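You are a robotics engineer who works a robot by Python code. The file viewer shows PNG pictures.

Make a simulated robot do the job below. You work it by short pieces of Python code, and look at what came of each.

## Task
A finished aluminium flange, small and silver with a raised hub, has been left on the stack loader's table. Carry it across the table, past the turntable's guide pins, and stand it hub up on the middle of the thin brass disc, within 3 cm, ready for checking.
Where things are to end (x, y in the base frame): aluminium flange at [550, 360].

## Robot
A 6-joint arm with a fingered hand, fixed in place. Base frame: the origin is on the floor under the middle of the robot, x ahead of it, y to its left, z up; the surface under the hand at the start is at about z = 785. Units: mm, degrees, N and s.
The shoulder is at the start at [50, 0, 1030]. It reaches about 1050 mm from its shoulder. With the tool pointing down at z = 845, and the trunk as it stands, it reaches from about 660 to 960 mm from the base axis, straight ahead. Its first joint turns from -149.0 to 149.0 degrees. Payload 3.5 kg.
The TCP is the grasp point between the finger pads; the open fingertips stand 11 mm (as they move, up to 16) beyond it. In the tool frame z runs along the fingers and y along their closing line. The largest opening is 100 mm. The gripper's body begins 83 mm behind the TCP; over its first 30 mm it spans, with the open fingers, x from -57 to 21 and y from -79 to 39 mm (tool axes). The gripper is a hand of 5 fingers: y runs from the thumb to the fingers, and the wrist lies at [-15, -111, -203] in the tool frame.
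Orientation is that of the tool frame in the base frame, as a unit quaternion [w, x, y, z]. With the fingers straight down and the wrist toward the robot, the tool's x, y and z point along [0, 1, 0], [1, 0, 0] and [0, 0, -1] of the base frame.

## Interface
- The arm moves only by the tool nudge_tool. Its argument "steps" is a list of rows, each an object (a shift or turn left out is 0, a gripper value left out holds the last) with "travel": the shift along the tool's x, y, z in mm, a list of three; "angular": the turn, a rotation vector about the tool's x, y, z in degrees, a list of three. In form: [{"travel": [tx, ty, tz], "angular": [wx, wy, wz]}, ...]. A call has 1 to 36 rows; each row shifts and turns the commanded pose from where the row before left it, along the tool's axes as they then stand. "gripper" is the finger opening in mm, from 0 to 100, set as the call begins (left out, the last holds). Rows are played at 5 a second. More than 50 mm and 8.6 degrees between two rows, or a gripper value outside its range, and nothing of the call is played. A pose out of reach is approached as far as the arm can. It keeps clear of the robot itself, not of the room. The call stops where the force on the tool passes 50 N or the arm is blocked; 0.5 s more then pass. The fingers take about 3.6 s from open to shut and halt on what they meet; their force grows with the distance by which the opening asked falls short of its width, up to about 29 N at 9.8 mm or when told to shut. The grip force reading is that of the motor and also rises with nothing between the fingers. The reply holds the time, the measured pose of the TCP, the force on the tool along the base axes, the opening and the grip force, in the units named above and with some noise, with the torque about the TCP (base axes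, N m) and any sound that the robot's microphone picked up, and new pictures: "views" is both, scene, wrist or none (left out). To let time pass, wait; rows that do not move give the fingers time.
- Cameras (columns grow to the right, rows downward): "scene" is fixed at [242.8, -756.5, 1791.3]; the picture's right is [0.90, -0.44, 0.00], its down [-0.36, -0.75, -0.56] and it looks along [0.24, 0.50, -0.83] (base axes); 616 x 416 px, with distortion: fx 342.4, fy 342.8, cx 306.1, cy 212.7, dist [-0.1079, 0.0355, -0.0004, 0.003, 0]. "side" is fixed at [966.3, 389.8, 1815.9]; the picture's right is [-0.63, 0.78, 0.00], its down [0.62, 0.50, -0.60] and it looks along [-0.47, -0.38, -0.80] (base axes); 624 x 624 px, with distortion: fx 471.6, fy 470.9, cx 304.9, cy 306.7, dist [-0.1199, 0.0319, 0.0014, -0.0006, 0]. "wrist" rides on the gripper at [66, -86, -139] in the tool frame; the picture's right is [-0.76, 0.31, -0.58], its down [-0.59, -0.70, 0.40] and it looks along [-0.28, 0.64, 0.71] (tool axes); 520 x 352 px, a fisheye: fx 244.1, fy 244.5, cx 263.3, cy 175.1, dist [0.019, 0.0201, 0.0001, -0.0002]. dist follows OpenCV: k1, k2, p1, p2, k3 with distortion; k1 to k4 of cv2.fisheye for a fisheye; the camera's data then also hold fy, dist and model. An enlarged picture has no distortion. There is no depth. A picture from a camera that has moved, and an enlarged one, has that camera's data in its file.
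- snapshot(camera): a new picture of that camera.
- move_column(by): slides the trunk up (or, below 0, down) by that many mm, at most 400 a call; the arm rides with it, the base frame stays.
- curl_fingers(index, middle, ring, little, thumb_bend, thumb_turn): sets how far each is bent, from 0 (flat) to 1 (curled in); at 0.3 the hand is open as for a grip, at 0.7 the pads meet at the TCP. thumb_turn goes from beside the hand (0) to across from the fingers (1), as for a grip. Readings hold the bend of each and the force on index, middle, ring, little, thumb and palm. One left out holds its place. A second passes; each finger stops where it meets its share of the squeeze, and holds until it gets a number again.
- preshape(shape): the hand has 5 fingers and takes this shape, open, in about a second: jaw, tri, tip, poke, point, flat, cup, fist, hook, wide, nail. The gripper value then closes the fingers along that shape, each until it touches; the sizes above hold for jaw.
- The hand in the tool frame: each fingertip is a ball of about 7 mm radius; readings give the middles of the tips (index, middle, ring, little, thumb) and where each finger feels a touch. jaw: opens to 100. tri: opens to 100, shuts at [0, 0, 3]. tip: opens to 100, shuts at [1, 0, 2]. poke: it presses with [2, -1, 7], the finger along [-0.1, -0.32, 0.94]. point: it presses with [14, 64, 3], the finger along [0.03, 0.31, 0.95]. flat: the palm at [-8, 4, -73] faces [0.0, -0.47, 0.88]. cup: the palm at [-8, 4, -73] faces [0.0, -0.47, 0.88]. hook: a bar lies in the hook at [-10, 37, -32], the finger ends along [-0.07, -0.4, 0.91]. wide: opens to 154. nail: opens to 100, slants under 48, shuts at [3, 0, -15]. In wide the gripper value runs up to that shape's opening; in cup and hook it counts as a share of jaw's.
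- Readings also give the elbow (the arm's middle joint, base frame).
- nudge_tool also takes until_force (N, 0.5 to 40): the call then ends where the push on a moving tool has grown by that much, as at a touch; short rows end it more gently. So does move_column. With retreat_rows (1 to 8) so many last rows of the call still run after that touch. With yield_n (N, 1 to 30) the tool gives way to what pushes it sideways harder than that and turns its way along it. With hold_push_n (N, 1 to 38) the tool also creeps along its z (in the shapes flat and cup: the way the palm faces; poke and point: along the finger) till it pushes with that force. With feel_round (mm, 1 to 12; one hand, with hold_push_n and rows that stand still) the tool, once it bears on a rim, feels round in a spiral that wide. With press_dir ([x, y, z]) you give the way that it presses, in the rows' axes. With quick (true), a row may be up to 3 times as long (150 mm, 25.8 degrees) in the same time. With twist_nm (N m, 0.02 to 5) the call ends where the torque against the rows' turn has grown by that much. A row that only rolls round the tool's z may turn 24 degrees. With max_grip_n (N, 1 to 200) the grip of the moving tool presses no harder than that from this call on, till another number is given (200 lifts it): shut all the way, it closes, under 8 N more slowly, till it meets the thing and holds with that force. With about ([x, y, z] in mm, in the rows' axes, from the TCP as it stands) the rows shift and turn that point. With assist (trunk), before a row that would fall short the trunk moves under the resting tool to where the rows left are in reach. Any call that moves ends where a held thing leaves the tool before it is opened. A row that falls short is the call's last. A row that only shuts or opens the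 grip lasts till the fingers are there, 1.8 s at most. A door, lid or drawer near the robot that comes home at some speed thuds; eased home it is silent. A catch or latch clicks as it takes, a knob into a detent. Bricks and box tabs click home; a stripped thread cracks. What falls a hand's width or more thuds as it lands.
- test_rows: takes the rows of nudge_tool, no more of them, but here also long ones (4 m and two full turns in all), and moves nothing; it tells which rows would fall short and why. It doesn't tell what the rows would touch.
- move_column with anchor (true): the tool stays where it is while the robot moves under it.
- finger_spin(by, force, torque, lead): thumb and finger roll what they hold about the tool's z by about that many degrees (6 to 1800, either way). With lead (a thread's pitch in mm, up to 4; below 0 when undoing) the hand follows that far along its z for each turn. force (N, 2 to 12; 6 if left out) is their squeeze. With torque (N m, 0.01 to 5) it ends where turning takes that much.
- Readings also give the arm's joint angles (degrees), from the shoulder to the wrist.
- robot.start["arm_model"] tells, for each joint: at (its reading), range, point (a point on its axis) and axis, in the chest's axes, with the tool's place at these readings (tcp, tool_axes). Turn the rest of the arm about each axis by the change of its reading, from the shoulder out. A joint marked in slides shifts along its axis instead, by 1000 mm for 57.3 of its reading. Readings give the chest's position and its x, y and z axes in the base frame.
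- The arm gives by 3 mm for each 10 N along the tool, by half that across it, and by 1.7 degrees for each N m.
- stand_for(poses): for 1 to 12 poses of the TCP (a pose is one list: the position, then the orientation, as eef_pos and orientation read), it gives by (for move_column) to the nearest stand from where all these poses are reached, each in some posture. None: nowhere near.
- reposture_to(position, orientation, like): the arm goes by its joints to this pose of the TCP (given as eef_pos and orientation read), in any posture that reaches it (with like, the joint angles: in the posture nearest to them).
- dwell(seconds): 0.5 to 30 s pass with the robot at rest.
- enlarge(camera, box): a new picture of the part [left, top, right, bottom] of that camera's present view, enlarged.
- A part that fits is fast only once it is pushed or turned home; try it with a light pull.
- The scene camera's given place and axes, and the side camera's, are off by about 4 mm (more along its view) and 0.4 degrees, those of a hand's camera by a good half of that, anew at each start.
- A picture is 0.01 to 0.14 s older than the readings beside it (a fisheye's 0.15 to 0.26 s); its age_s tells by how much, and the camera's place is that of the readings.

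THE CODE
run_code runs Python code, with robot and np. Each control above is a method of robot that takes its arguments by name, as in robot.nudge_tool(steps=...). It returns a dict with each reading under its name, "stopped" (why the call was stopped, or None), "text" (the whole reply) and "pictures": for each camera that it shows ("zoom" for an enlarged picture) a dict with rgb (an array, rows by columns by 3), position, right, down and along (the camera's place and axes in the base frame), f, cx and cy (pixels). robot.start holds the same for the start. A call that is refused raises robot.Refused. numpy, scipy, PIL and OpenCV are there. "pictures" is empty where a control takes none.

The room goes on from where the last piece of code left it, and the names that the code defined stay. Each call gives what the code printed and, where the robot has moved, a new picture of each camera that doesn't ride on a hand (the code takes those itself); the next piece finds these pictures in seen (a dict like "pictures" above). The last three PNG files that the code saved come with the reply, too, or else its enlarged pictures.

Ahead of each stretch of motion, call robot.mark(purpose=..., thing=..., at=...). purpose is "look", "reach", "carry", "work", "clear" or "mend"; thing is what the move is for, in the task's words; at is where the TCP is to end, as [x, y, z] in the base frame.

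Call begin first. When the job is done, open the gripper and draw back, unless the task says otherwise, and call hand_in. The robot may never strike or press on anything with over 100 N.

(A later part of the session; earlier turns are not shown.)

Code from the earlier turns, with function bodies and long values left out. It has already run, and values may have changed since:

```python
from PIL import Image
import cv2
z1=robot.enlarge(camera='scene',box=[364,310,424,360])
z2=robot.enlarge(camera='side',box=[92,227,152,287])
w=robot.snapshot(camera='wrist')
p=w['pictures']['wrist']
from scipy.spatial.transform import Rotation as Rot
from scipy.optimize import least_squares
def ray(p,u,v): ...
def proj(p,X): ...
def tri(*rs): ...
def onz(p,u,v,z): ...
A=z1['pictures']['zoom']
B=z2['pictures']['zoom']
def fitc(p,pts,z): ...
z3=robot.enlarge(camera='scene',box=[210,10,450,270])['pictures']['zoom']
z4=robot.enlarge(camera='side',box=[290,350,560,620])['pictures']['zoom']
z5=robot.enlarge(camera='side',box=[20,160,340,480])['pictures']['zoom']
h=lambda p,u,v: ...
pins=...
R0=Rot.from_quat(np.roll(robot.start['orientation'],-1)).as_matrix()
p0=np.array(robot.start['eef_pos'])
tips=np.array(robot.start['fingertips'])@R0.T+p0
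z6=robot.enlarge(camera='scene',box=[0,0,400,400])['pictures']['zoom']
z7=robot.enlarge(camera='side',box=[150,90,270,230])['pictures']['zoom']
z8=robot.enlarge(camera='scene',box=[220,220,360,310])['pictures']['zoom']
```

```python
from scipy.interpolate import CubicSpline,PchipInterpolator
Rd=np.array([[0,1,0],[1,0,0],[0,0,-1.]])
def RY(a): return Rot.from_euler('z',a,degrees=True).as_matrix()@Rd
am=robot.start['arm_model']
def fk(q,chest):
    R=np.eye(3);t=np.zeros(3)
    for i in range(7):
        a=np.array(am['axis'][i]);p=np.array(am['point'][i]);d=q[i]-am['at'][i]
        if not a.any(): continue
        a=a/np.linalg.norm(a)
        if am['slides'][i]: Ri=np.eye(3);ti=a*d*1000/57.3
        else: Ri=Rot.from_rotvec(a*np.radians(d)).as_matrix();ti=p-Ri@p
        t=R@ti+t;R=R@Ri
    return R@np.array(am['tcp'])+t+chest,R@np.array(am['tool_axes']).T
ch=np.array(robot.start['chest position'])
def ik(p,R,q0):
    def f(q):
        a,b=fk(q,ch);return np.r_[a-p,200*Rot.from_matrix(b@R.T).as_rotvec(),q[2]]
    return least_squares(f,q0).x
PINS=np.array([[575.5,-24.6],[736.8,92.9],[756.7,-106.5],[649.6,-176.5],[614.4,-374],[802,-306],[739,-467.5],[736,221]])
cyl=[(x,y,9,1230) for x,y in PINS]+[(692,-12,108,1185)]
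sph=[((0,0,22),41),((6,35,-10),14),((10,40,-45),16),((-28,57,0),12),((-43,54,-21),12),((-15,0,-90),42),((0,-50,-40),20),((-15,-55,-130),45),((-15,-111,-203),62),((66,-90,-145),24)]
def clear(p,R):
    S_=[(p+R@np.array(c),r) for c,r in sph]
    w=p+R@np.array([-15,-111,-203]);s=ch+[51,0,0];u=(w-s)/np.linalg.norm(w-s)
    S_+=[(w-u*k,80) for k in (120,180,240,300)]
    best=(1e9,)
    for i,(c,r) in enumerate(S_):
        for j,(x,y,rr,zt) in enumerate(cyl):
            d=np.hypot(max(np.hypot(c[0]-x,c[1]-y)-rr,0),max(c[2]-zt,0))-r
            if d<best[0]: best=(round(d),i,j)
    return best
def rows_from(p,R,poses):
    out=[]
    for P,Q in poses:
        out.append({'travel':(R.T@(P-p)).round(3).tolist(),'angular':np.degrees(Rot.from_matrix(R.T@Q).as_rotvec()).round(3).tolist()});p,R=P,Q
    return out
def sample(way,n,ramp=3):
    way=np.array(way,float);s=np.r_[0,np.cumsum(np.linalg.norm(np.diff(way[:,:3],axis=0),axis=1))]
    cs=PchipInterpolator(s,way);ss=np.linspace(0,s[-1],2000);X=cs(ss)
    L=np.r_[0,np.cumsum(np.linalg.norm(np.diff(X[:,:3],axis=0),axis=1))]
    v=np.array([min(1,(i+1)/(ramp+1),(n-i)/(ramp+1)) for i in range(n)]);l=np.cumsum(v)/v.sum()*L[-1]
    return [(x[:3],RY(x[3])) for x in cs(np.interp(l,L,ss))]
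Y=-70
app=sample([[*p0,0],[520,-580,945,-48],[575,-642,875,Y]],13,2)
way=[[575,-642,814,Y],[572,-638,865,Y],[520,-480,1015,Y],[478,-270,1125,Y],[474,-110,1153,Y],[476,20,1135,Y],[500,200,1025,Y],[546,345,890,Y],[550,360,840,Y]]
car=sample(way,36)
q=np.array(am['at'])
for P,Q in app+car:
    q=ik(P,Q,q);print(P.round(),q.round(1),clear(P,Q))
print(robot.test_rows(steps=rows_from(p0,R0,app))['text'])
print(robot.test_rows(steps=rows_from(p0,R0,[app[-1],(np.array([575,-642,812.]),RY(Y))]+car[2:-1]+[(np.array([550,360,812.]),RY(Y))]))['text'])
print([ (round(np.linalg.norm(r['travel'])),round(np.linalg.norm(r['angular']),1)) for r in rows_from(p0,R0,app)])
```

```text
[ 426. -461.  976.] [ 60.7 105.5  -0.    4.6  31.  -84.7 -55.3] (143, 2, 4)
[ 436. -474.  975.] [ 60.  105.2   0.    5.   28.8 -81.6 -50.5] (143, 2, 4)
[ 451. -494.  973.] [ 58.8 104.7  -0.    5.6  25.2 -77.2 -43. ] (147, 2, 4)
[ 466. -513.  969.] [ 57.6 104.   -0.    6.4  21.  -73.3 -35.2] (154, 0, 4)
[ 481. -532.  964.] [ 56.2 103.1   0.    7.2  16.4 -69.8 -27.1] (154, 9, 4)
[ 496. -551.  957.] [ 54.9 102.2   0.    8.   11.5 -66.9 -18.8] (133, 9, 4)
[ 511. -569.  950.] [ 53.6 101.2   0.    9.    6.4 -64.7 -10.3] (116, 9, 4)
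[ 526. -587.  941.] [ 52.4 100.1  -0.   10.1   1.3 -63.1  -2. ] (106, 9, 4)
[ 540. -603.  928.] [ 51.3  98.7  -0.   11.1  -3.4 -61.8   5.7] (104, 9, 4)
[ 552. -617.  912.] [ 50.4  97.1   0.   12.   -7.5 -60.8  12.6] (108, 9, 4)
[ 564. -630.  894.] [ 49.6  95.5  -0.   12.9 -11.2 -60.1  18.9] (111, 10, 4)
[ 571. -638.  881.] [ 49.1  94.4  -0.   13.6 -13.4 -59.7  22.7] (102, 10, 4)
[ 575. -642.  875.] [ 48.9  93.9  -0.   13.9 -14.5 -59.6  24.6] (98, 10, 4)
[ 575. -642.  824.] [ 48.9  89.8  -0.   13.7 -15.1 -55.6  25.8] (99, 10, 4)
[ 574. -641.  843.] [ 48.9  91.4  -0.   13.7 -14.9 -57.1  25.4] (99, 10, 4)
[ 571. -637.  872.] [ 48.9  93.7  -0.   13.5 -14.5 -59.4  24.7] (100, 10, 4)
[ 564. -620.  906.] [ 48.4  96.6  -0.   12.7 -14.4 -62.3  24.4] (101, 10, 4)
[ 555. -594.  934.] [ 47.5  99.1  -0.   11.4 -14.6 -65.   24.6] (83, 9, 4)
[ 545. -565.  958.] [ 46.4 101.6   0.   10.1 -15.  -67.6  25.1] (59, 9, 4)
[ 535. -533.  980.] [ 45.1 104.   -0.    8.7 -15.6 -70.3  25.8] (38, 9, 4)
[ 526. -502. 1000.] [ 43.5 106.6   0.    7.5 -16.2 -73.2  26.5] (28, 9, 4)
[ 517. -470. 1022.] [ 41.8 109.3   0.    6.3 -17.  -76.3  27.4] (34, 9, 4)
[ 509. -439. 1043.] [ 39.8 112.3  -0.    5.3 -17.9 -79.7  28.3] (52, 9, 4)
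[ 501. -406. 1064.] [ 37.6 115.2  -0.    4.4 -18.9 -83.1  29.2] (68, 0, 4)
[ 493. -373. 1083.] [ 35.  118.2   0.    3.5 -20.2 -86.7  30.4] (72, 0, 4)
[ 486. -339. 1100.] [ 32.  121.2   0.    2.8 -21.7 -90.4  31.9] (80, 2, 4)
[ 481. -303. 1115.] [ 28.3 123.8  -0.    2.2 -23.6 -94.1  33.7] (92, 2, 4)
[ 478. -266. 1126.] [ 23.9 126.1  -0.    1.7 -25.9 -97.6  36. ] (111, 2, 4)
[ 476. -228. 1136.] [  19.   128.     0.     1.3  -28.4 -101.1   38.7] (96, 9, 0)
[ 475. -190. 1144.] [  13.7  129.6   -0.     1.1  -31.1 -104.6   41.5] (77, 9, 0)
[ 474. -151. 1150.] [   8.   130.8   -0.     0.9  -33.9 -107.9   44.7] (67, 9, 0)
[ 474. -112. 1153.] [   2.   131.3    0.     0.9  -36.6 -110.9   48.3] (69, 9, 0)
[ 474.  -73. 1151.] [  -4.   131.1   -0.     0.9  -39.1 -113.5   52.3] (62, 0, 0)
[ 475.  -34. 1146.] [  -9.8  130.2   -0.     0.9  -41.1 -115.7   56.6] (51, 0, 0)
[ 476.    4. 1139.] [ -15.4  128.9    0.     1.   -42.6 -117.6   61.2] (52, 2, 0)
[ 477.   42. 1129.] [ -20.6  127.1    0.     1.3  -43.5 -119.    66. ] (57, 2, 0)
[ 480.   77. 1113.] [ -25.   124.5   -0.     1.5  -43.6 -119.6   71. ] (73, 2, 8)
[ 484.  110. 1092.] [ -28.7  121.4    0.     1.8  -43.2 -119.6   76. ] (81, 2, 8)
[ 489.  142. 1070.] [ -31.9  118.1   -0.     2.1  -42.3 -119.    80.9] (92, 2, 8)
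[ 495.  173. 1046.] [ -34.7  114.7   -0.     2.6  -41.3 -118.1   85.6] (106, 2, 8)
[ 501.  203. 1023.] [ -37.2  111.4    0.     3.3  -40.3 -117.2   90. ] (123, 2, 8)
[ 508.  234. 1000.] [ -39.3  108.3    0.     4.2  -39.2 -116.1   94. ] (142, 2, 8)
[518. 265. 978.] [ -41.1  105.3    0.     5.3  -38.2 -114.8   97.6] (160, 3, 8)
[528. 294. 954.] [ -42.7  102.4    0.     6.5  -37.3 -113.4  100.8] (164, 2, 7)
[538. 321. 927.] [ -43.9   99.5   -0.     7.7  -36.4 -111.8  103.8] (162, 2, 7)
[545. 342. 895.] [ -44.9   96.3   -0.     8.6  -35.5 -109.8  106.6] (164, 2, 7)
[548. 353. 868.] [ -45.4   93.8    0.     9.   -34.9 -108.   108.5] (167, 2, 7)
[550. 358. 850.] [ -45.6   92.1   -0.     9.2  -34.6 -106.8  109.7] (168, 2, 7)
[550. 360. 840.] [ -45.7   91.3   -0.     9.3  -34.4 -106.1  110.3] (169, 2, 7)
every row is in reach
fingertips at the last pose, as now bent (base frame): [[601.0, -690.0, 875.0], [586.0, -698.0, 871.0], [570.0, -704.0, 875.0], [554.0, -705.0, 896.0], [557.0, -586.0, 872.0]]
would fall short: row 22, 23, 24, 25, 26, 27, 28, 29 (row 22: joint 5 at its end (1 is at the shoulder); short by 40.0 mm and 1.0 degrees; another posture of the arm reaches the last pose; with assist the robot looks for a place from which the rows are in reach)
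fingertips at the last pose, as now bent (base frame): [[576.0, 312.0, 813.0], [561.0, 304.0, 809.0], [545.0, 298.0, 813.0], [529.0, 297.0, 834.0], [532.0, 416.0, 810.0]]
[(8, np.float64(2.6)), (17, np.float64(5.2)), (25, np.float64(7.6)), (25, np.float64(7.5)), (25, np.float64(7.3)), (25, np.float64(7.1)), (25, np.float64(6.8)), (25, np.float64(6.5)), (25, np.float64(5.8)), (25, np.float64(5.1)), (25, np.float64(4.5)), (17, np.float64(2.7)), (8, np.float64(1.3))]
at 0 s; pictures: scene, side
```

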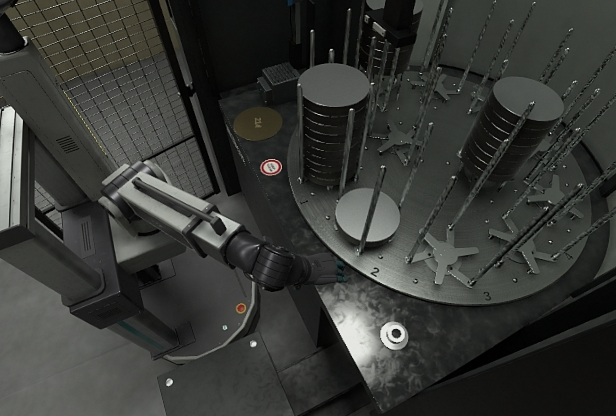

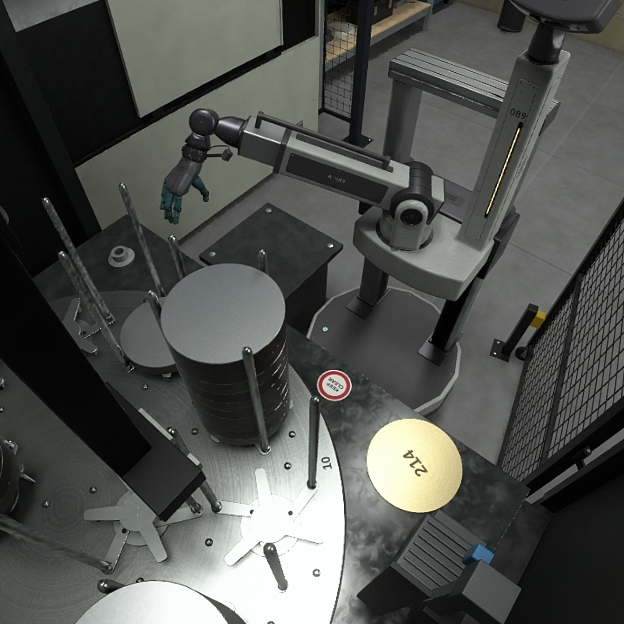

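```python
Y=-50
app=sample([[*p0,0],[520,-580,945,-35],[575,-642,875,Y]],10,2)
way=[[575,-642,814,Y],[570,-637,865,Y],[490,-480,1010,Y],[476,-270,1135,Y],[478,-100,1183,-48],[479,30,1172,-38],[500,200,1070,-28],[545,345,895,-21],[550,360,840,-20]]
car=sample(way,36)
q=np.array(am['at'])
for P,Q in app+car:
    q=ik(P,Q,q);print(P.round(),q.round(1),clear(P,Q))
print(robot.test_rows(steps=rows_from(p0,R0,app))['text'])
print(robot.test_rows(steps=rows_from(p0,R0,[app[-1],(np.array([575,-642,812.]),RY(Y))]+car[2:-1]+[(np.array([550,360,812.]),RY(-20))]))['text'])
print([ (round(np.linalg.norm(r['travel'])),round(float(np.linalg.norm(r['angular'])),1)) for r in rows_from(p0,R0,app+car)])
```

```text
[ 427. -463.  976.] [ 60.7 105.4  -0.    4.8  30.9 -84.5 -55.2] (143, 2, 4)
[ 441. -481.  975.] [ 59.9 104.9   0.    5.5  28.7 -81.2 -50.4] (143, 2, 4)
[ 462. -508.  970.] [ 58.6 104.    0.    6.6  25.1 -76.4 -42.9] (150, 2, 4)
[ 483. -535.  963.] [ 57.3 102.8   0.    7.8  21.  -72.1 -35.3] (158, 0, 4)
[ 503. -560.  954.] [ 56.  101.5   0.    9.1  16.7 -68.3 -27.7] (144, 9, 4)
[ 524. -585.  942.] [ 54.7 100.1   0.   10.4  12.2 -65.  -20.1] (129, 9, 4)
[ 543. -607.  924.] [ 53.7  98.2  -0.   11.6   8.2 -62.1 -13.4] (123, 9, 4)
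[ 560. -625.  901.] [ 52.8  96.1   0.   12.7   4.6 -59.3  -7.6] (124, 9, 4)
[ 570. -637.  884.] [ 52.3  94.6   0.   13.4   2.5 -57.7  -4.1] (128, 9, 4)
[ 575. -642.  875.] [ 52.   93.9   0.   13.8   1.5 -56.9  -2.4] (130, 9, 4)
[ 574. -642.  824.] [ 52.   89.8   0.   13.7   1.6 -52.8  -2.6] (130, 9, 4)
[ 573. -640.  844.] [ 52.1  91.4   0.   13.5   1.6 -54.4  -2.5] (129, 9, 4)
[ 568. -635.  874.] [ 52.1  93.8   0.   13.2   1.6 -56.8  -2.5] (126, 9, 4)
[ 555. -617.  907.] [ 52.1  96.7  -0.   12.1   1.5 -59.7  -2.4] (114, 9, 4)
[ 538. -591.  933.] [ 51.8  99.2   0.   10.6   1.3 -62.2  -2. ] (102, 9, 4)
[ 521. -562.  955.] [ 51.4 101.7  -0.    8.9   1.  -64.7  -1.5] (93, 9, 4)
[ 506. -531.  976.] [ 50.7 104.2  -0.    7.3   0.5 -67.2  -0.7] (92, 9, 4)
[ 494. -498.  997.] [ 49.5 107.    0.    5.8  -0.2 -70.    0.5] (95, 9, 4)
[ 488. -466. 1020.] [ 47.7 110.2  -0.    4.7  -1.4 -73.2   2.3] (102, 9, 4)
[ 485. -433. 1044.] [ 45.5 113.4  -0.    3.8  -2.7 -76.5   4.3] (93, 0, 4)
[ 482. -400. 1066.] [ 43.  116.7  -0.    3.1  -4.2 -79.9   6.4] (85, 0, 4)
[ 479. -366. 1087.] [ 40.  120.   -0.    2.4  -6.  -83.4   8.7] (78, 2, 4)
[ 477. -331. 1107.] [ 36.6 123.2  -0.    1.9  -8.  -87.   11.3] (81, 2, 4)
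[ 476. -294. 1125.] [ 32.5 126.2  -0.    1.4 -10.4 -90.5  14. ] (94, 2, 4)
[ 476. -257. 1140.] [ 27.9 128.9   0.    1.1 -13.1 -93.9  17.1] (114, 3, 4)
[ 476. -219. 1155.] [ 22.8 131.4   0.    1.  -15.9 -97.2  20.1] (121, 9, 0)
[ 477. -181. 1168.] [  17.3  133.6   -0.     0.9  -18.9 -100.4   23.1] (112, 9, 0)
[ 477. -142. 1179.] [  11.3  135.2    0.     1.   -22.1 -103.3   26.2] (102, 0, 8)
[ 478. -102. 1183.] [   5.   136.1   -0.     0.9  -25.2 -105.6   29.5] (75, 0, 0)
[ 478.  -62. 1182.] [  -1.3  136.2    0.     0.7  -27.5 -107.1   32.2] (54, 0, 0)
[ 479.  -22. 1179.] [  -7.1  136.1    0.     0.5  -28.8 -107.7   33.7] (38, 2, 0)
[ 479.   19. 1174.] [ -12.9  135.5    0.     0.4  -29.8 -107.9   35.4] (40, 2, 0)
[ 480.   58. 1165.] [ -18.5  134.1    0.     0.4  -31.  -107.8   38. ] (50, 3, 0)
[ 483.   94. 1148.] [ -23.4  131.6   -0.     0.3  -31.9 -106.6   41.1] (64, 3, 8)
[ 488.  128. 1127.] [ -27.4  128.5    0.     0.2  -32.4 -104.8   44.2] (71, 3, 8)
[ 493.  160. 1103.] [ -30.9  125.    -0.     0.2  -32.7 -102.6   47.3] (83, 3, 8)
[ 498.  191. 1077.] [ -33.9  121.3   -0.     0.2  -32.8 -100.    50.3] (97, 4, 8)
[ 505.  222. 1051.] [-36.5 117.4   0.    0.5 -32.9 -97.3  53.2] (113, 4, 8)
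[ 513.  251. 1025.] [-38.6 113.5  -0.    1.  -32.9 -94.4  55.9] (130, 4, 8)
[521. 278. 996.] [-40.4 109.6   0.    1.6 -33.  -91.4  58.4] (148, 4, 8)
[530. 303. 966.] [-41.8 105.7  -0.    2.2 -33.1 -88.2  60.8] (147, 3, 7)
[538. 326. 933.] [-42.9 101.7  -0.    2.9 -33.2 -84.9  63. ] (145, 3, 7)
[545. 344. 898.] [-43.8  97.7   0.    3.4 -33.4 -81.5  65.1] (146, 3, 7)
[548. 353. 869.] [-44.2  94.6   0.    3.7 -33.7 -78.8  66.7] (147, 3, 7)
[549. 358. 850.] [-44.4  92.5  -0.    3.8 -33.9 -77.   67.8] (148, 3, 7)
[550. 360. 840.] [-44.5  91.5   0.    3.9 -34.  -76.1  68.3] (149, 3, 7)
every row is in reach
fingertips at the last pose, as now bent (base frame): [[616.0, -679.0, 875.0], [605.0, -692.0, 871.0], [592.0, -703.0, 875.0], [578.0, -709.0, 896.0], [539.0, -596.0, 872.0]]
every row is in reach
fingertips at the last pose, as now bent (base frame): [[605.0, 348.0, 812.0], [602.0, 331.0, 808.0], [596.0, 315.0, 812.0], [587.0, 302.0, 833.0], [497.0, 381.0, 810.0]]
[(11, 2.7), (23, 5.2), (34, 7.7), (34, 7.3), (34, 6.9), (34, 6.4), (34, 5.5), (34, 4.5), (23, 2.6), (11, 1.2), (51, 0.0), (20, 0.0), (30, 0.0), (40, 0.0), (40, 0.0), (40, 0.0), (40, 0.0), (40, 0.0), (40, 0.0), (40, 0.0), (40, 0.0), (40, 0.0), (40, 0.0), (40, 0.0), (40, 0.0), (40, 0.2), (40, 0.4), (40, 0.6), (40, 0.8), (40, 2.0), (40, 3.5), (40, 3.6), (40, 2.7), (40, 2.3), (40, 2.0), (40, 1.8), (40, 1.7), (40, 1.6), (40, 1.4), (40, 1.3), (40, 1.2), (40, 1.1), (40, 1.0), (30, 0.6), (20, 0.3), (10, 0.1)]
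at 0 s; pictures: scene, side
```

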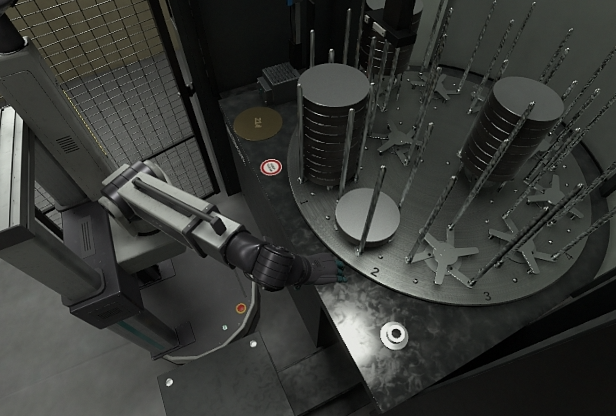

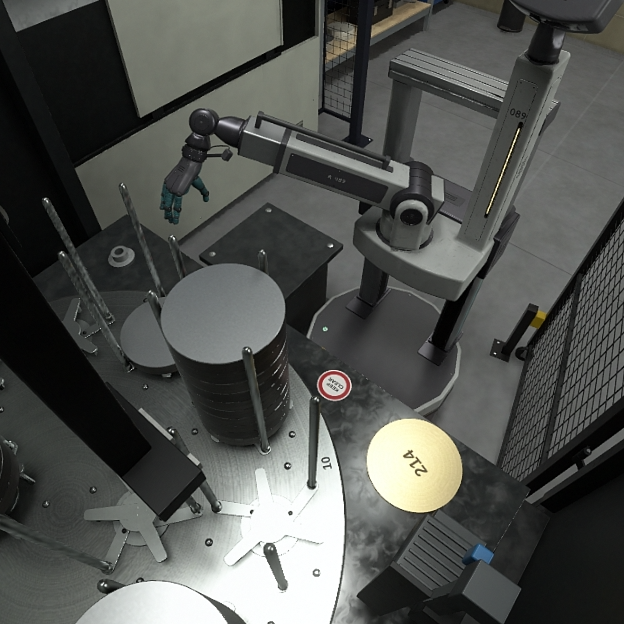

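```python
def pose(r): return np.array(r['eef_pos'],float),Rot.from_quat(np.roll(r['orientation'],-1)).as_matrix()
robot.mark(purpose='reach',thing='aluminium flange',at=[575,-642,814])
r=robot.preshape(shape='tri');print(r['text'])
r=robot.nudge_tool(steps=rows_from(p0,R0,app),gripper=76);print(r['text'])
cmd=app[-1]
w1=robot.snapshot(camera='wrist')['pictures']['wrist']
e1=robot.enlarge(camera='scene',box=[350,290,450,370])['pictures']['zoom']
e2=robot.enlarge(camera='side',box=[70,190,160,280])['pictures']['zoom']
def circ(c,rad,n=36): 
    a=np.linspace(0,2*np.pi,n,endpoint=False);return np.array(c)+np.stack([rad*np.cos(a),rad*np.sin(a),0*a],1)
def show(z,name,pts=(),k=2,g=.8):
    im=(255*(z['rgb']/255.)**g).astype('uint8');im=cv2.resize(im,None,fx=k,fy=k,interpolation=cv2.INTER_CUBIC)
    if len(pts):
        for u,v in (proj(z,pts)+.5)*k-.5: cv2.circle(im,(int(round(u)),int(round(v))),2,(255,0,0),-1)
    Image.fromarray(im).save(name)
p,R=pose(r);tips=np.array(r['fingertips'])@R.T+p
pts=np.vstack([tips,circ([575,-642,820],24),circ([575,-642,795],40)])
show(w1,'a.png',pts,3);show(e1,'b.png',pts);show(e2,'c.png',pts)
```

```text
clock: 0.9
eef_pos: [421.0, -453.8, 976.2]
orientation: [0.001, 0.707, 0.707, 0.001]
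contact_force: [-0.3, -0.1, -0.3]
torque: [0.01, -0.04, 0.0]
finger_gap: 99.8
grip_force: 0.1
shape: tri
bend: [0.31, 0.3, 0.9, 0.92, 0.29, 0.98]
finger forces: [0.0, 0.1, 0.0, 0.1, 0.0, 0.1]
fingertips: [[9.5, 54.7, -1.0], [-9.2, 57.0, 3.5], [-23.5, -15.0, -35.3], [-35.0, -14.3, -41.6], [0.0, -58.6, 2.7]]
joint angles: [60.8, 105.6, 0.0, 4.4, 31.8, -86.1, -57.4]
elbow: [266.7, -383.4, 1154.6]
trunk travel left (down, up): [-525.0, 185.0]
chest position: [-1.7, -0.2, 1029.3]
chest axes: [[1.0, 0.0, 0.0012], [0.0, 1.0, 0.0004], [-0.0012, -0.0004, 1.0]]
clock: 4.0
eef_pos: [576.7, -641.4, 875.5]
orientation: [-0.003, 0.939, 0.345, 0.0]
contact_force: [0.4, 0.2, 0.4]
torque: [0.0, 0.02, -0.02]
finger_gap: 72.9
grip_force: 0.1
shape: tri
bend: [0.41, 0.4, 0.94, 0.96, 0.4, 0.99]
finger forces: [0.0, 0.0, 0.0, 0.1, 0.0, 0.1]
fingertips: [[9.2, 44.6, 3.1], [-9.1, 45.2, 3.6], [-22.7, -17.0, -40.9], [-33.5, -15.2, -48.6], [0.2, -44.9, 3.1]]
joint angles: [51.9, 93.9, 0.0, 13.8, 1.6, -57.3, -2.6]
elbow: [431.0, -487.5, 1070.7]
joints allow a turn about the tool's z of: [80.0, -70.0]
trunk travel left (down, up): [-525.0, 185.0]
chest position: [-1.3, -0.5, 1029.3]
chest axes: [[1.0, 0.0, 0.0009], [0.0, 1.0, 0.0006], [-0.0009, -0.0006, 1.0]]
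at 4 s; pictures: scene, side, a.png, b.png, c.png
```

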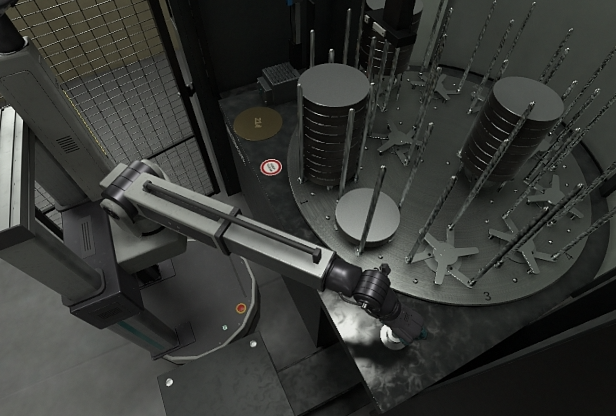

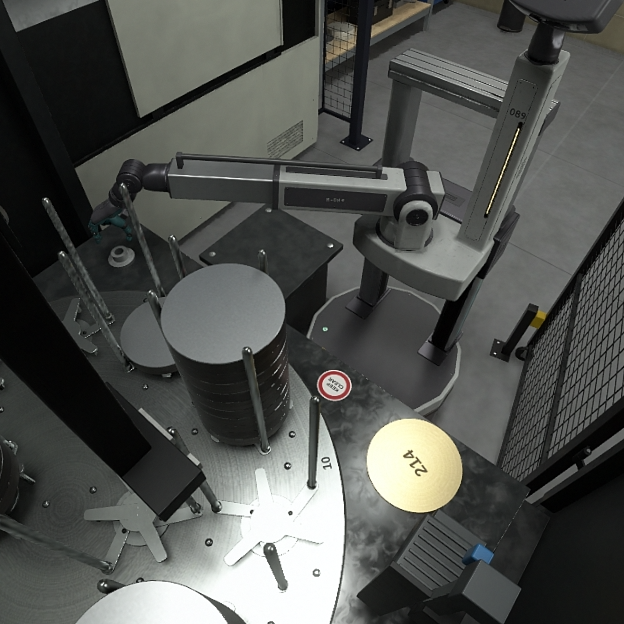

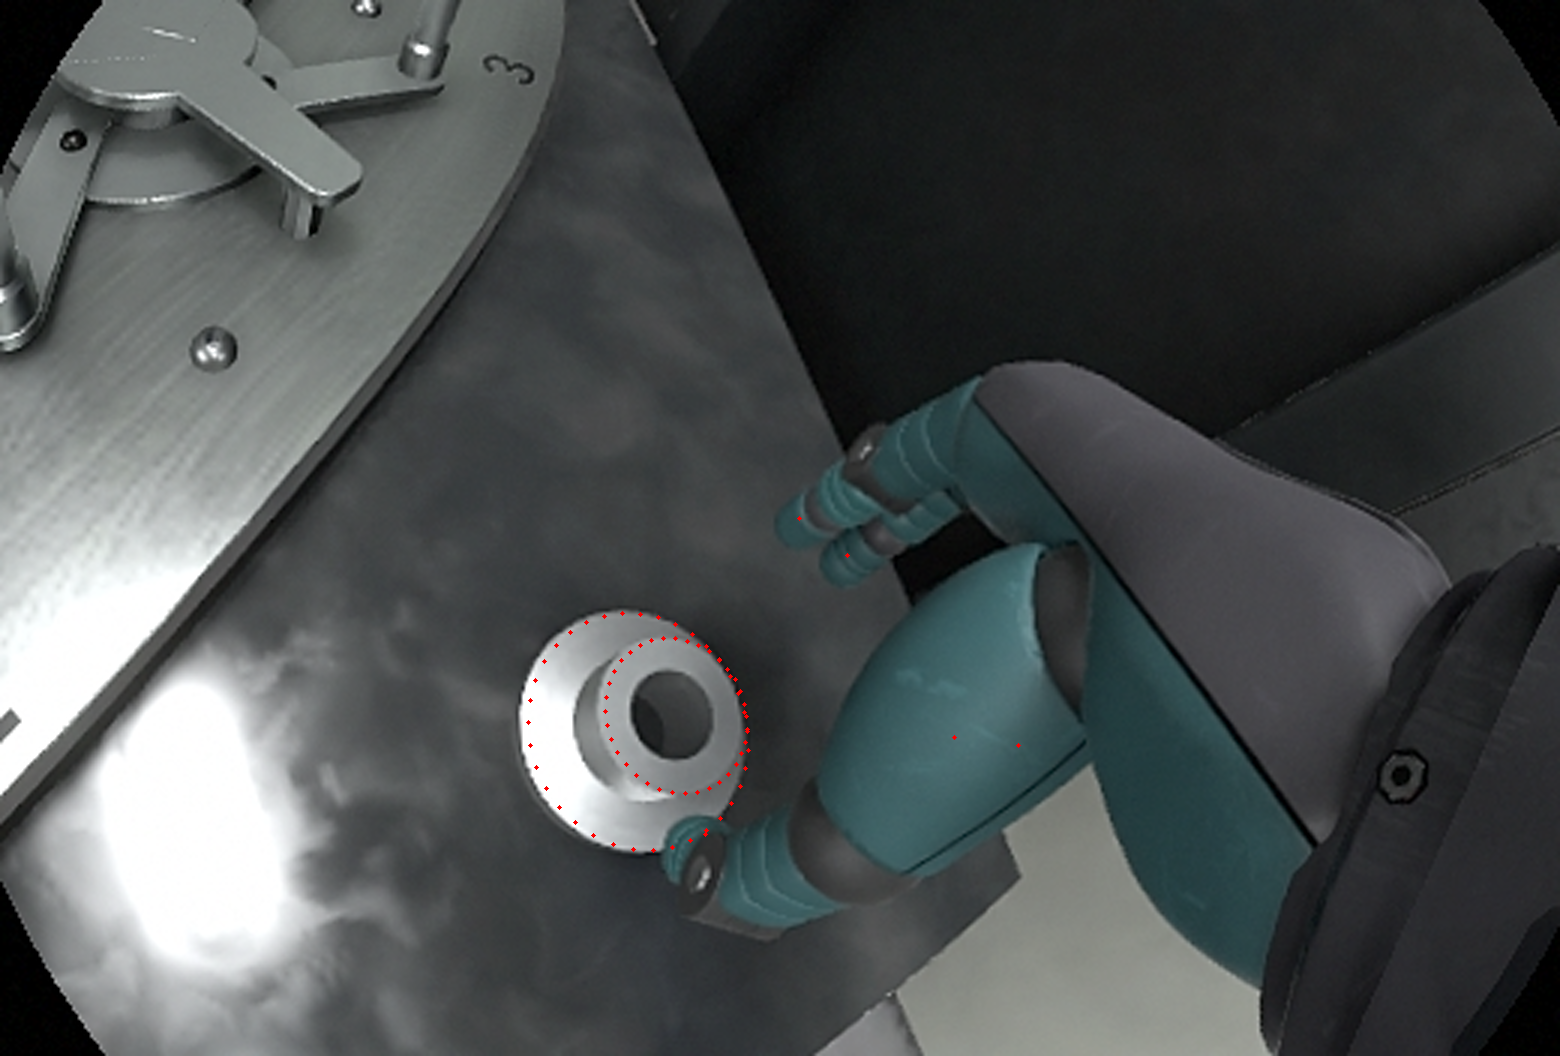

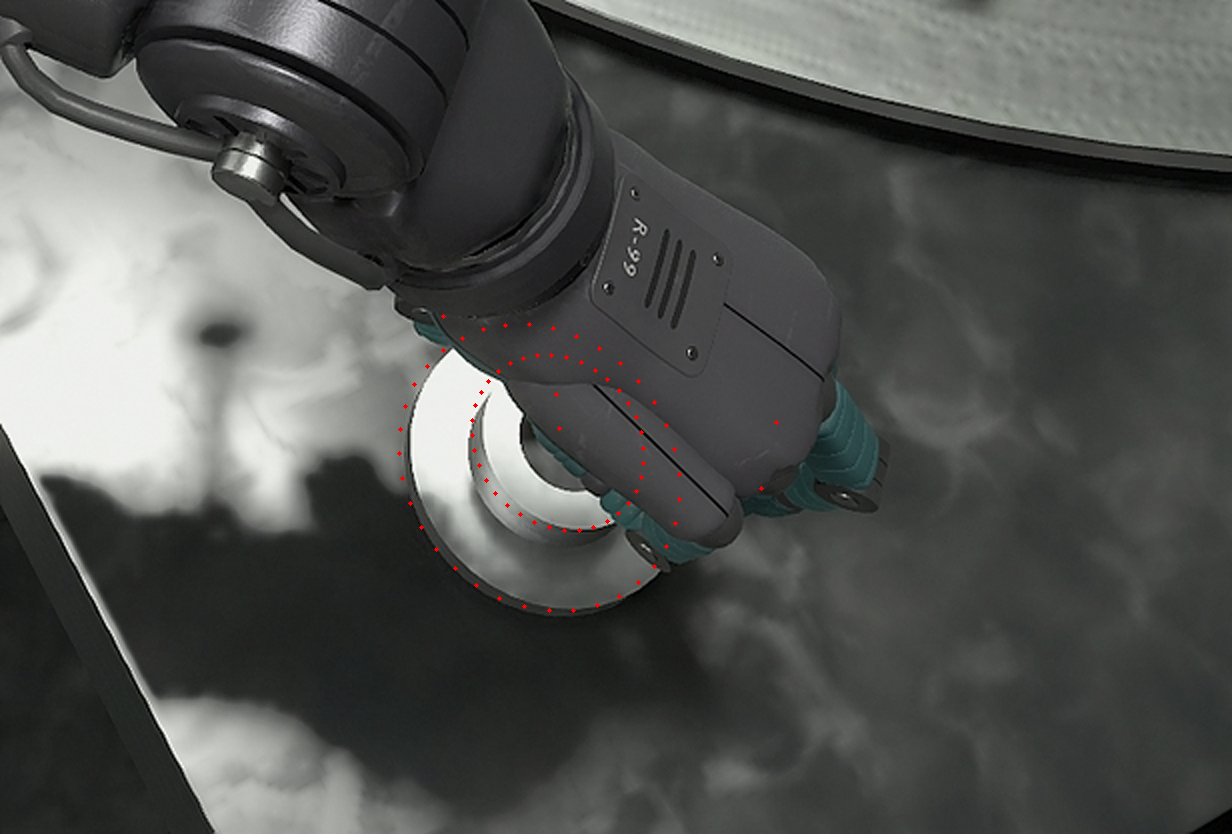

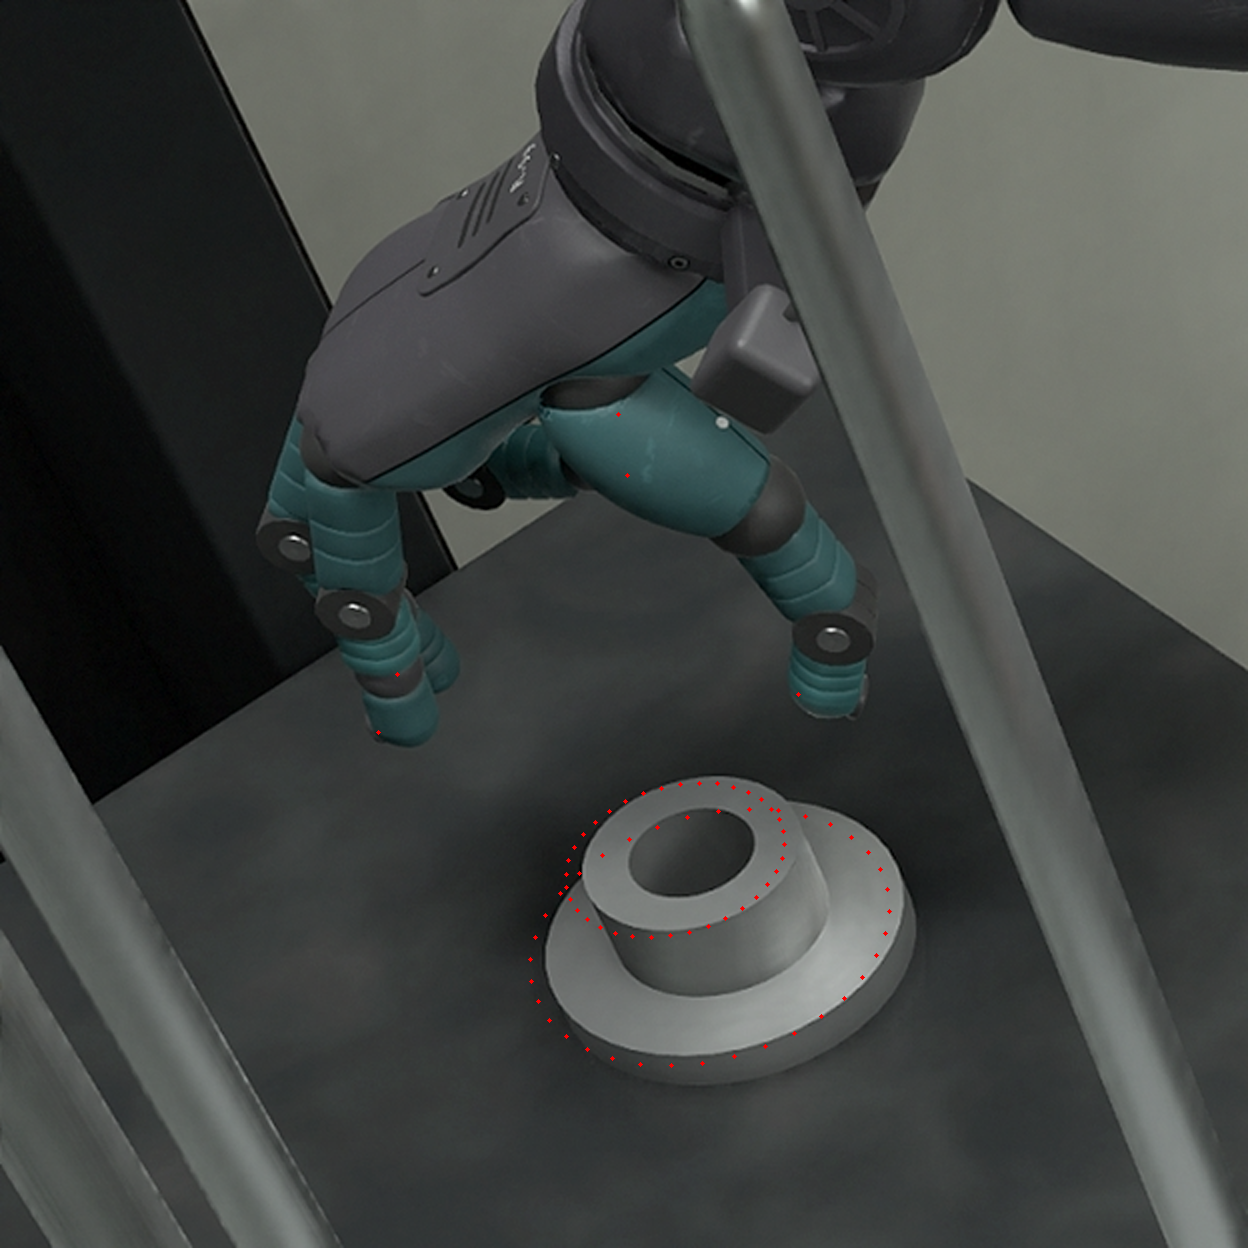

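```python
p,R=pose(r)
g=np.array([576,-642,811.5])
poses=[(p+(g-p)*f,R) for f in (.15,.42,.7,.9,1)]
r=robot.nudge_tool(steps=rows_from(p,R,poses));print(r['text'])
if not r['stopped'] and np.linalg.norm(r['contact_force'])<4:
    r=robot.nudge_tool(steps=[{'travel':[0,0,0]}],gripper=0,max_grip_n=18);print(r['text'])
w1=robot.snapshot(camera='wrist')['pictures']['wrist']
e2=robot.enlarge(camera='side',box=[80,205,160,285])['pictures']['zoom']
show(w1,'a.png',k=3);show(e2,'c.png')
```

```text
clock: 5.4
eef_pos: [574.9, -642.2, 811.2]
orientation: [-0.003, 0.939, 0.345, 0.0]
contact_force: [1.1, -0.9, -0.3]
torque: [0.02, 0.01, 0.03]
finger_gap: 72.9
grip_force: 0.0
shape: tri
bend: [0.41, 0.4, 0.94, 0.96, 0.4, 0.99]
finger forces: [0.1, 0.1, 0.0, 0.1, 0.1, 0.0]
fingertips: [[9.2, 44.6, 3.1], [-9.1, 45.2, 3.6], [-22.7, -17.0, -40.9], [-33.5, -15.2, -48.6], [0.2, -44.9, 3.1]]
joint angles: [52.0, 88.8, 0.0, 13.7, 1.8, -52.2, -2.9]
elbow: [432.3, -486.9, 1015.8]
joints allow a turn about the tool's z of: [80.0, -70.0]
trunk travel left (down, up): [-525.0, 185.0]
chest position: [-1.3, -0.5, 1029.3]
chest axes: [[1.0, 0.0, 0.0009], [0.0, 1.0, 0.0007], [-0.0009, -0.0007, 1.0]]
clock: 8.5
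eef_pos: [574.9, -642.1, 811.5]
orientation: [-0.003, 0.939, 0.345, 0.0]
contact_force: [0.9, -1.0, 0.0]
mean force: [0.04, -0.02, 0.07]
torque: [0.01, 0.02, 0.04]
finger_gap: 0.4
grip_force: 11.6
shape: tri
bend: [0.72, 0.71, 0.94, 0.96, 0.7, 1.0]
finger forces: [0.0, 0.1, 0.0, 0.0, 0.0, 0.1]
fingertips: [[8.4, 3.7, 0.7], [-8.8, 3.3, 3.0], [-22.7, -17.0, -40.9], [-33.5, -15.2, -48.6], [-0.5, -5.2, 3.1]]
joint angles: [52.0, 88.8, 0.0, 13.7, 1.8, -52.2, -2.9]
elbow: [432.3, -486.9, 1015.8]
joints allow a turn about the tool's z of: [80.0, -70.0]
trunk travel left (down, up): [-525.0, 185.0]
chest position: [-1.3, -0.5, 1029.3]
chest axes: [[1.0, 0.0, 0.0009], [0.0, 1.0, 0.0006], [-0.0009, -0.0006, 1.0]]
at 9 s; pictures: scene, side, a.png, c.png
```

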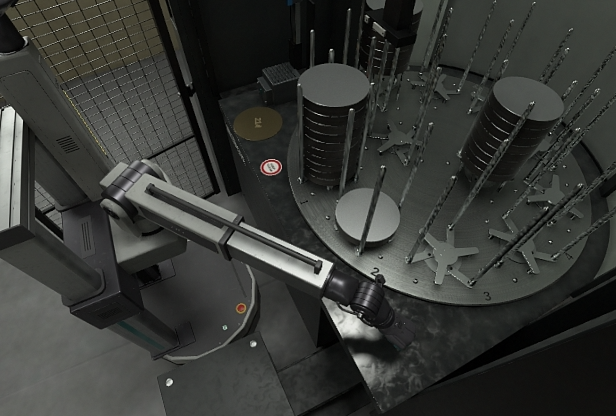

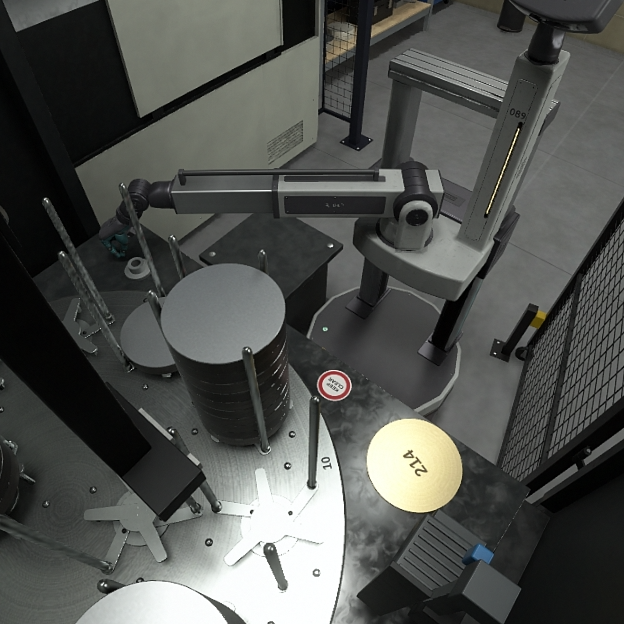

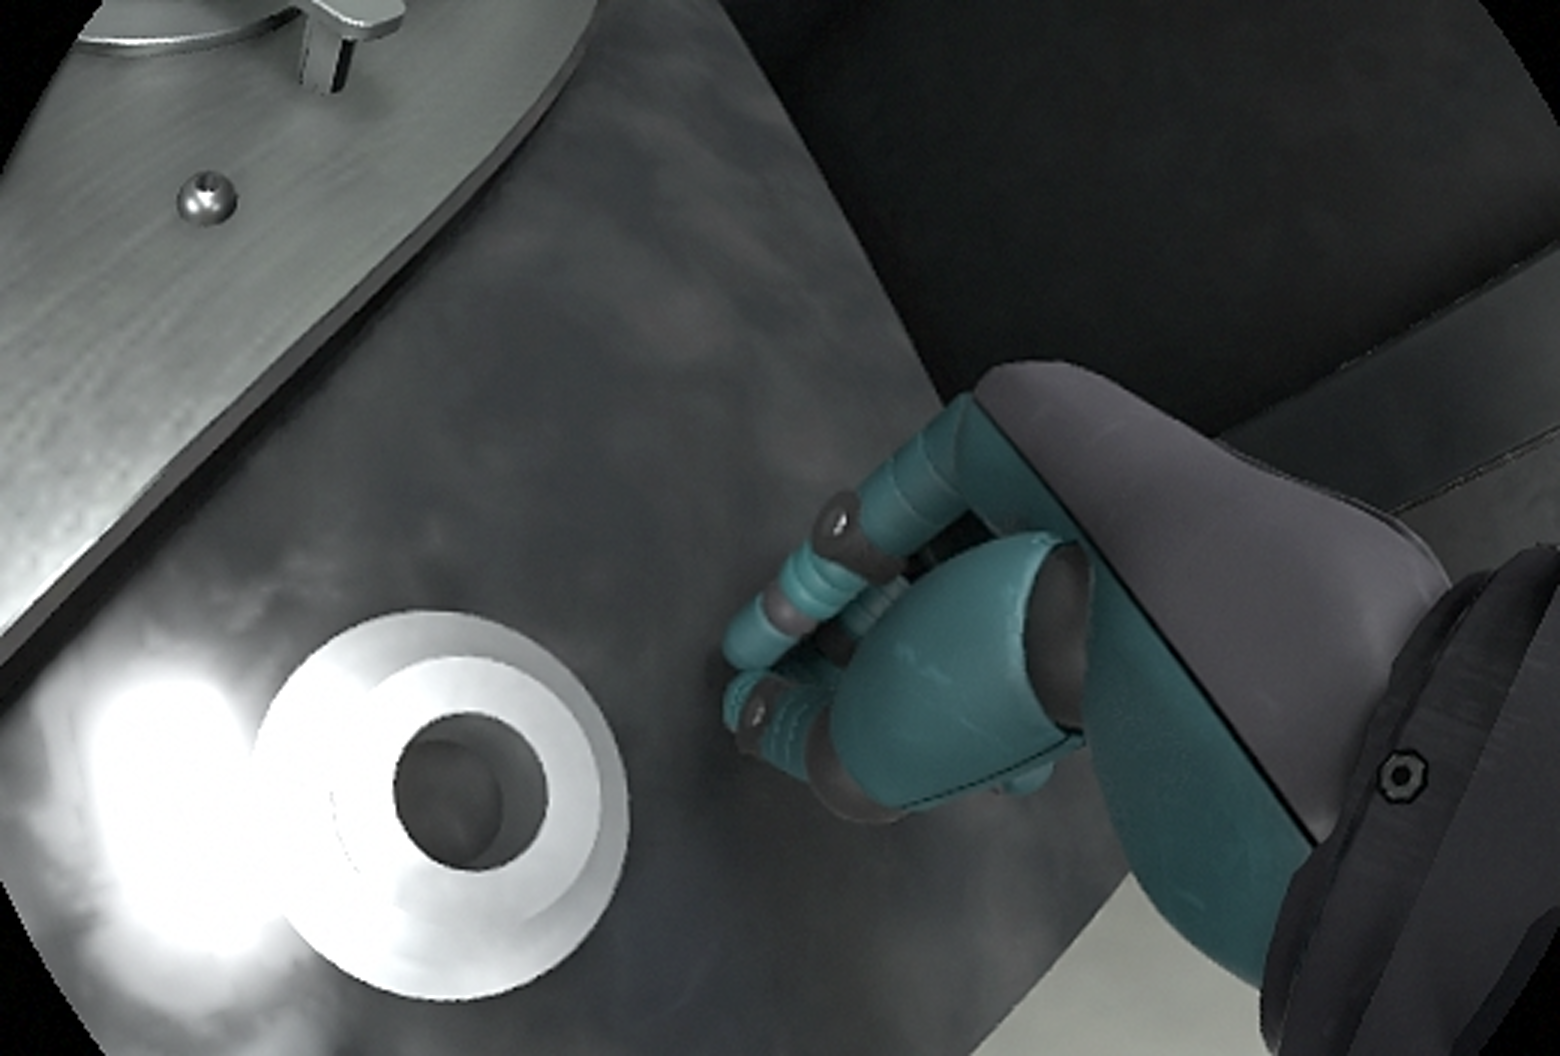

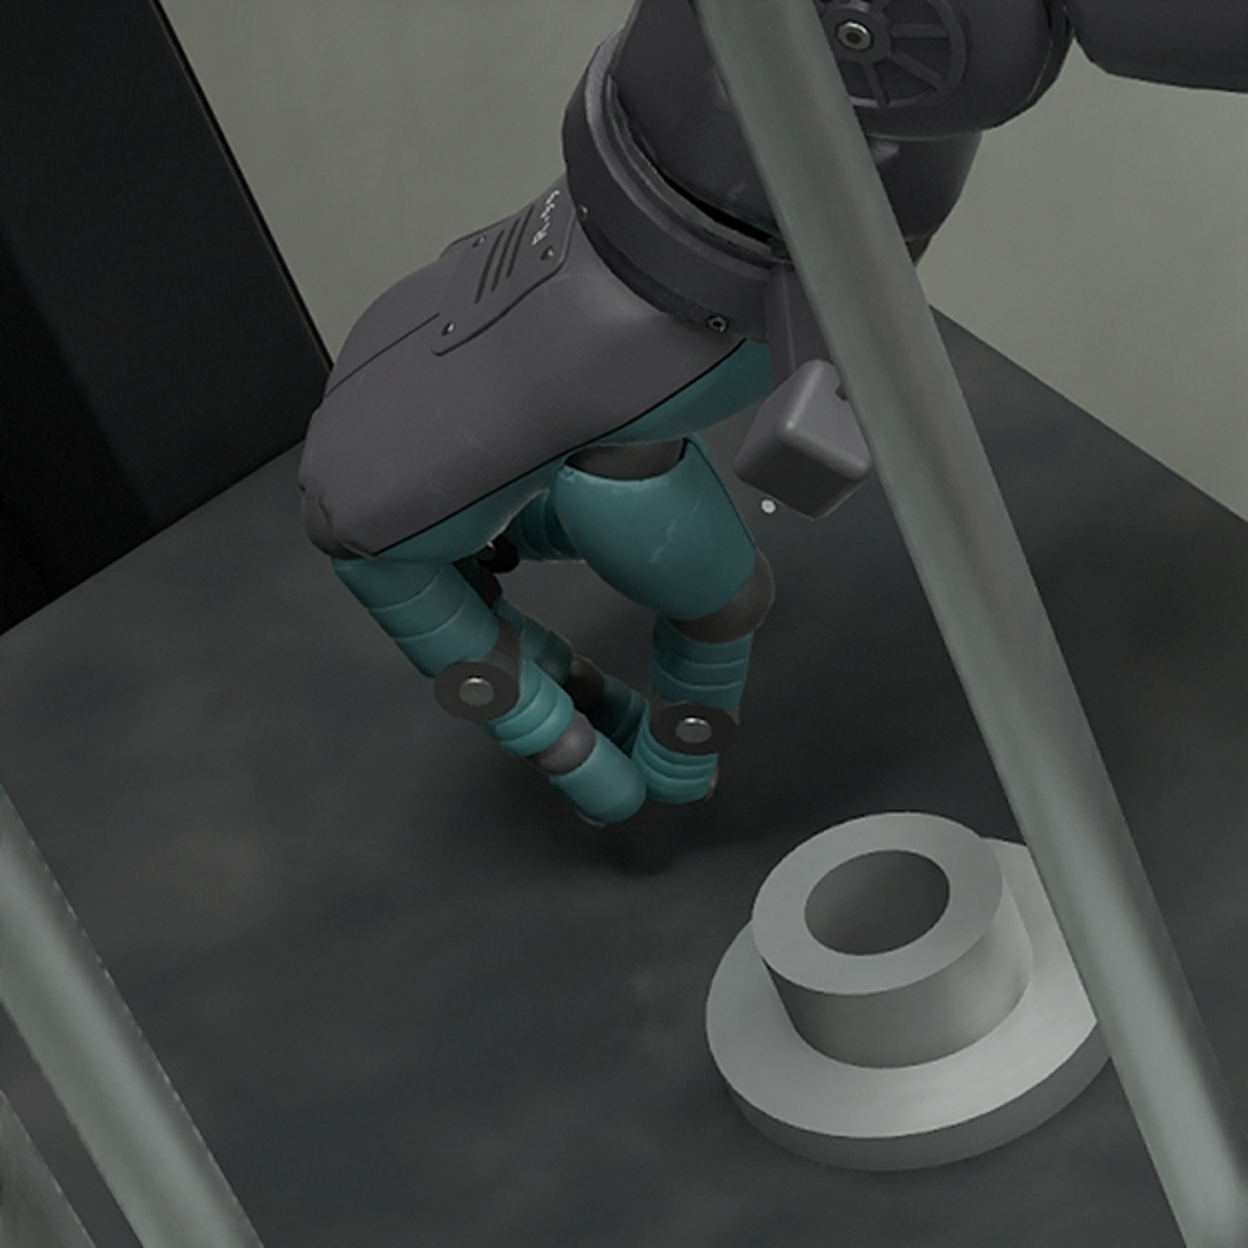

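```python
hub=(np.array([(393,790),(468,712),(549,795),(475,871)])+.5)/3-.5
pl=(np.array([(430,610),(629,815),(450,1001),(300,672),(570,680),(580,945)])+.5)/3-.5
for dz in (-3,0,3): print(dz,fitc(w1,hub,820+dz),fitc(w1,pl,795+dz))
print('side',onz(e2,877/2,902/2,820))
p,R=pose(r);tips=np.array(r['fingertips'])@R.T+p
ew=robot.enlarge(camera='wrist',box=[70,170,310,345])['pictures']['zoom']
c=fitc(w1,hub,820)[0]
print('in tool',R.T@(np.r_[c[:2],820]-p))
show(ew,'a.png',np.vstack([tips,circ([*c[:2],820],14),circ([*c[:2],820],24),circ([*c[:2],795],40),circ([*c[:2],785],14)]),g=1.2)
show(e2,'c.png',np.vstack([tips,circ([*c[:2],820],14),circ([*c[:2],820],24)]))
```

```text
-3 (array([ 571.3, -562.1,   14.4]), np.float64(0.04)) (array([ 570.9, -561.6,   41.2]), np.float64(0.93))
0 (array([ 571.3, -561.4,   14. ]), np.float64(0.04)) (array([ 570.8, -561.1,   40.4]), np.float64(0.91))
3 (array([ 571.2, -560.8,   13.7]), np.float64(0.04)) (array([ 570.8, -560.5,   39.6]), np.float64(0.9))
side [ 568.68753897 -562.82338762  820.        ]
in tool [ 49.52080579 -63.88097576  -8.03807995]
at 9 s; pictures: a.png, c.png
```

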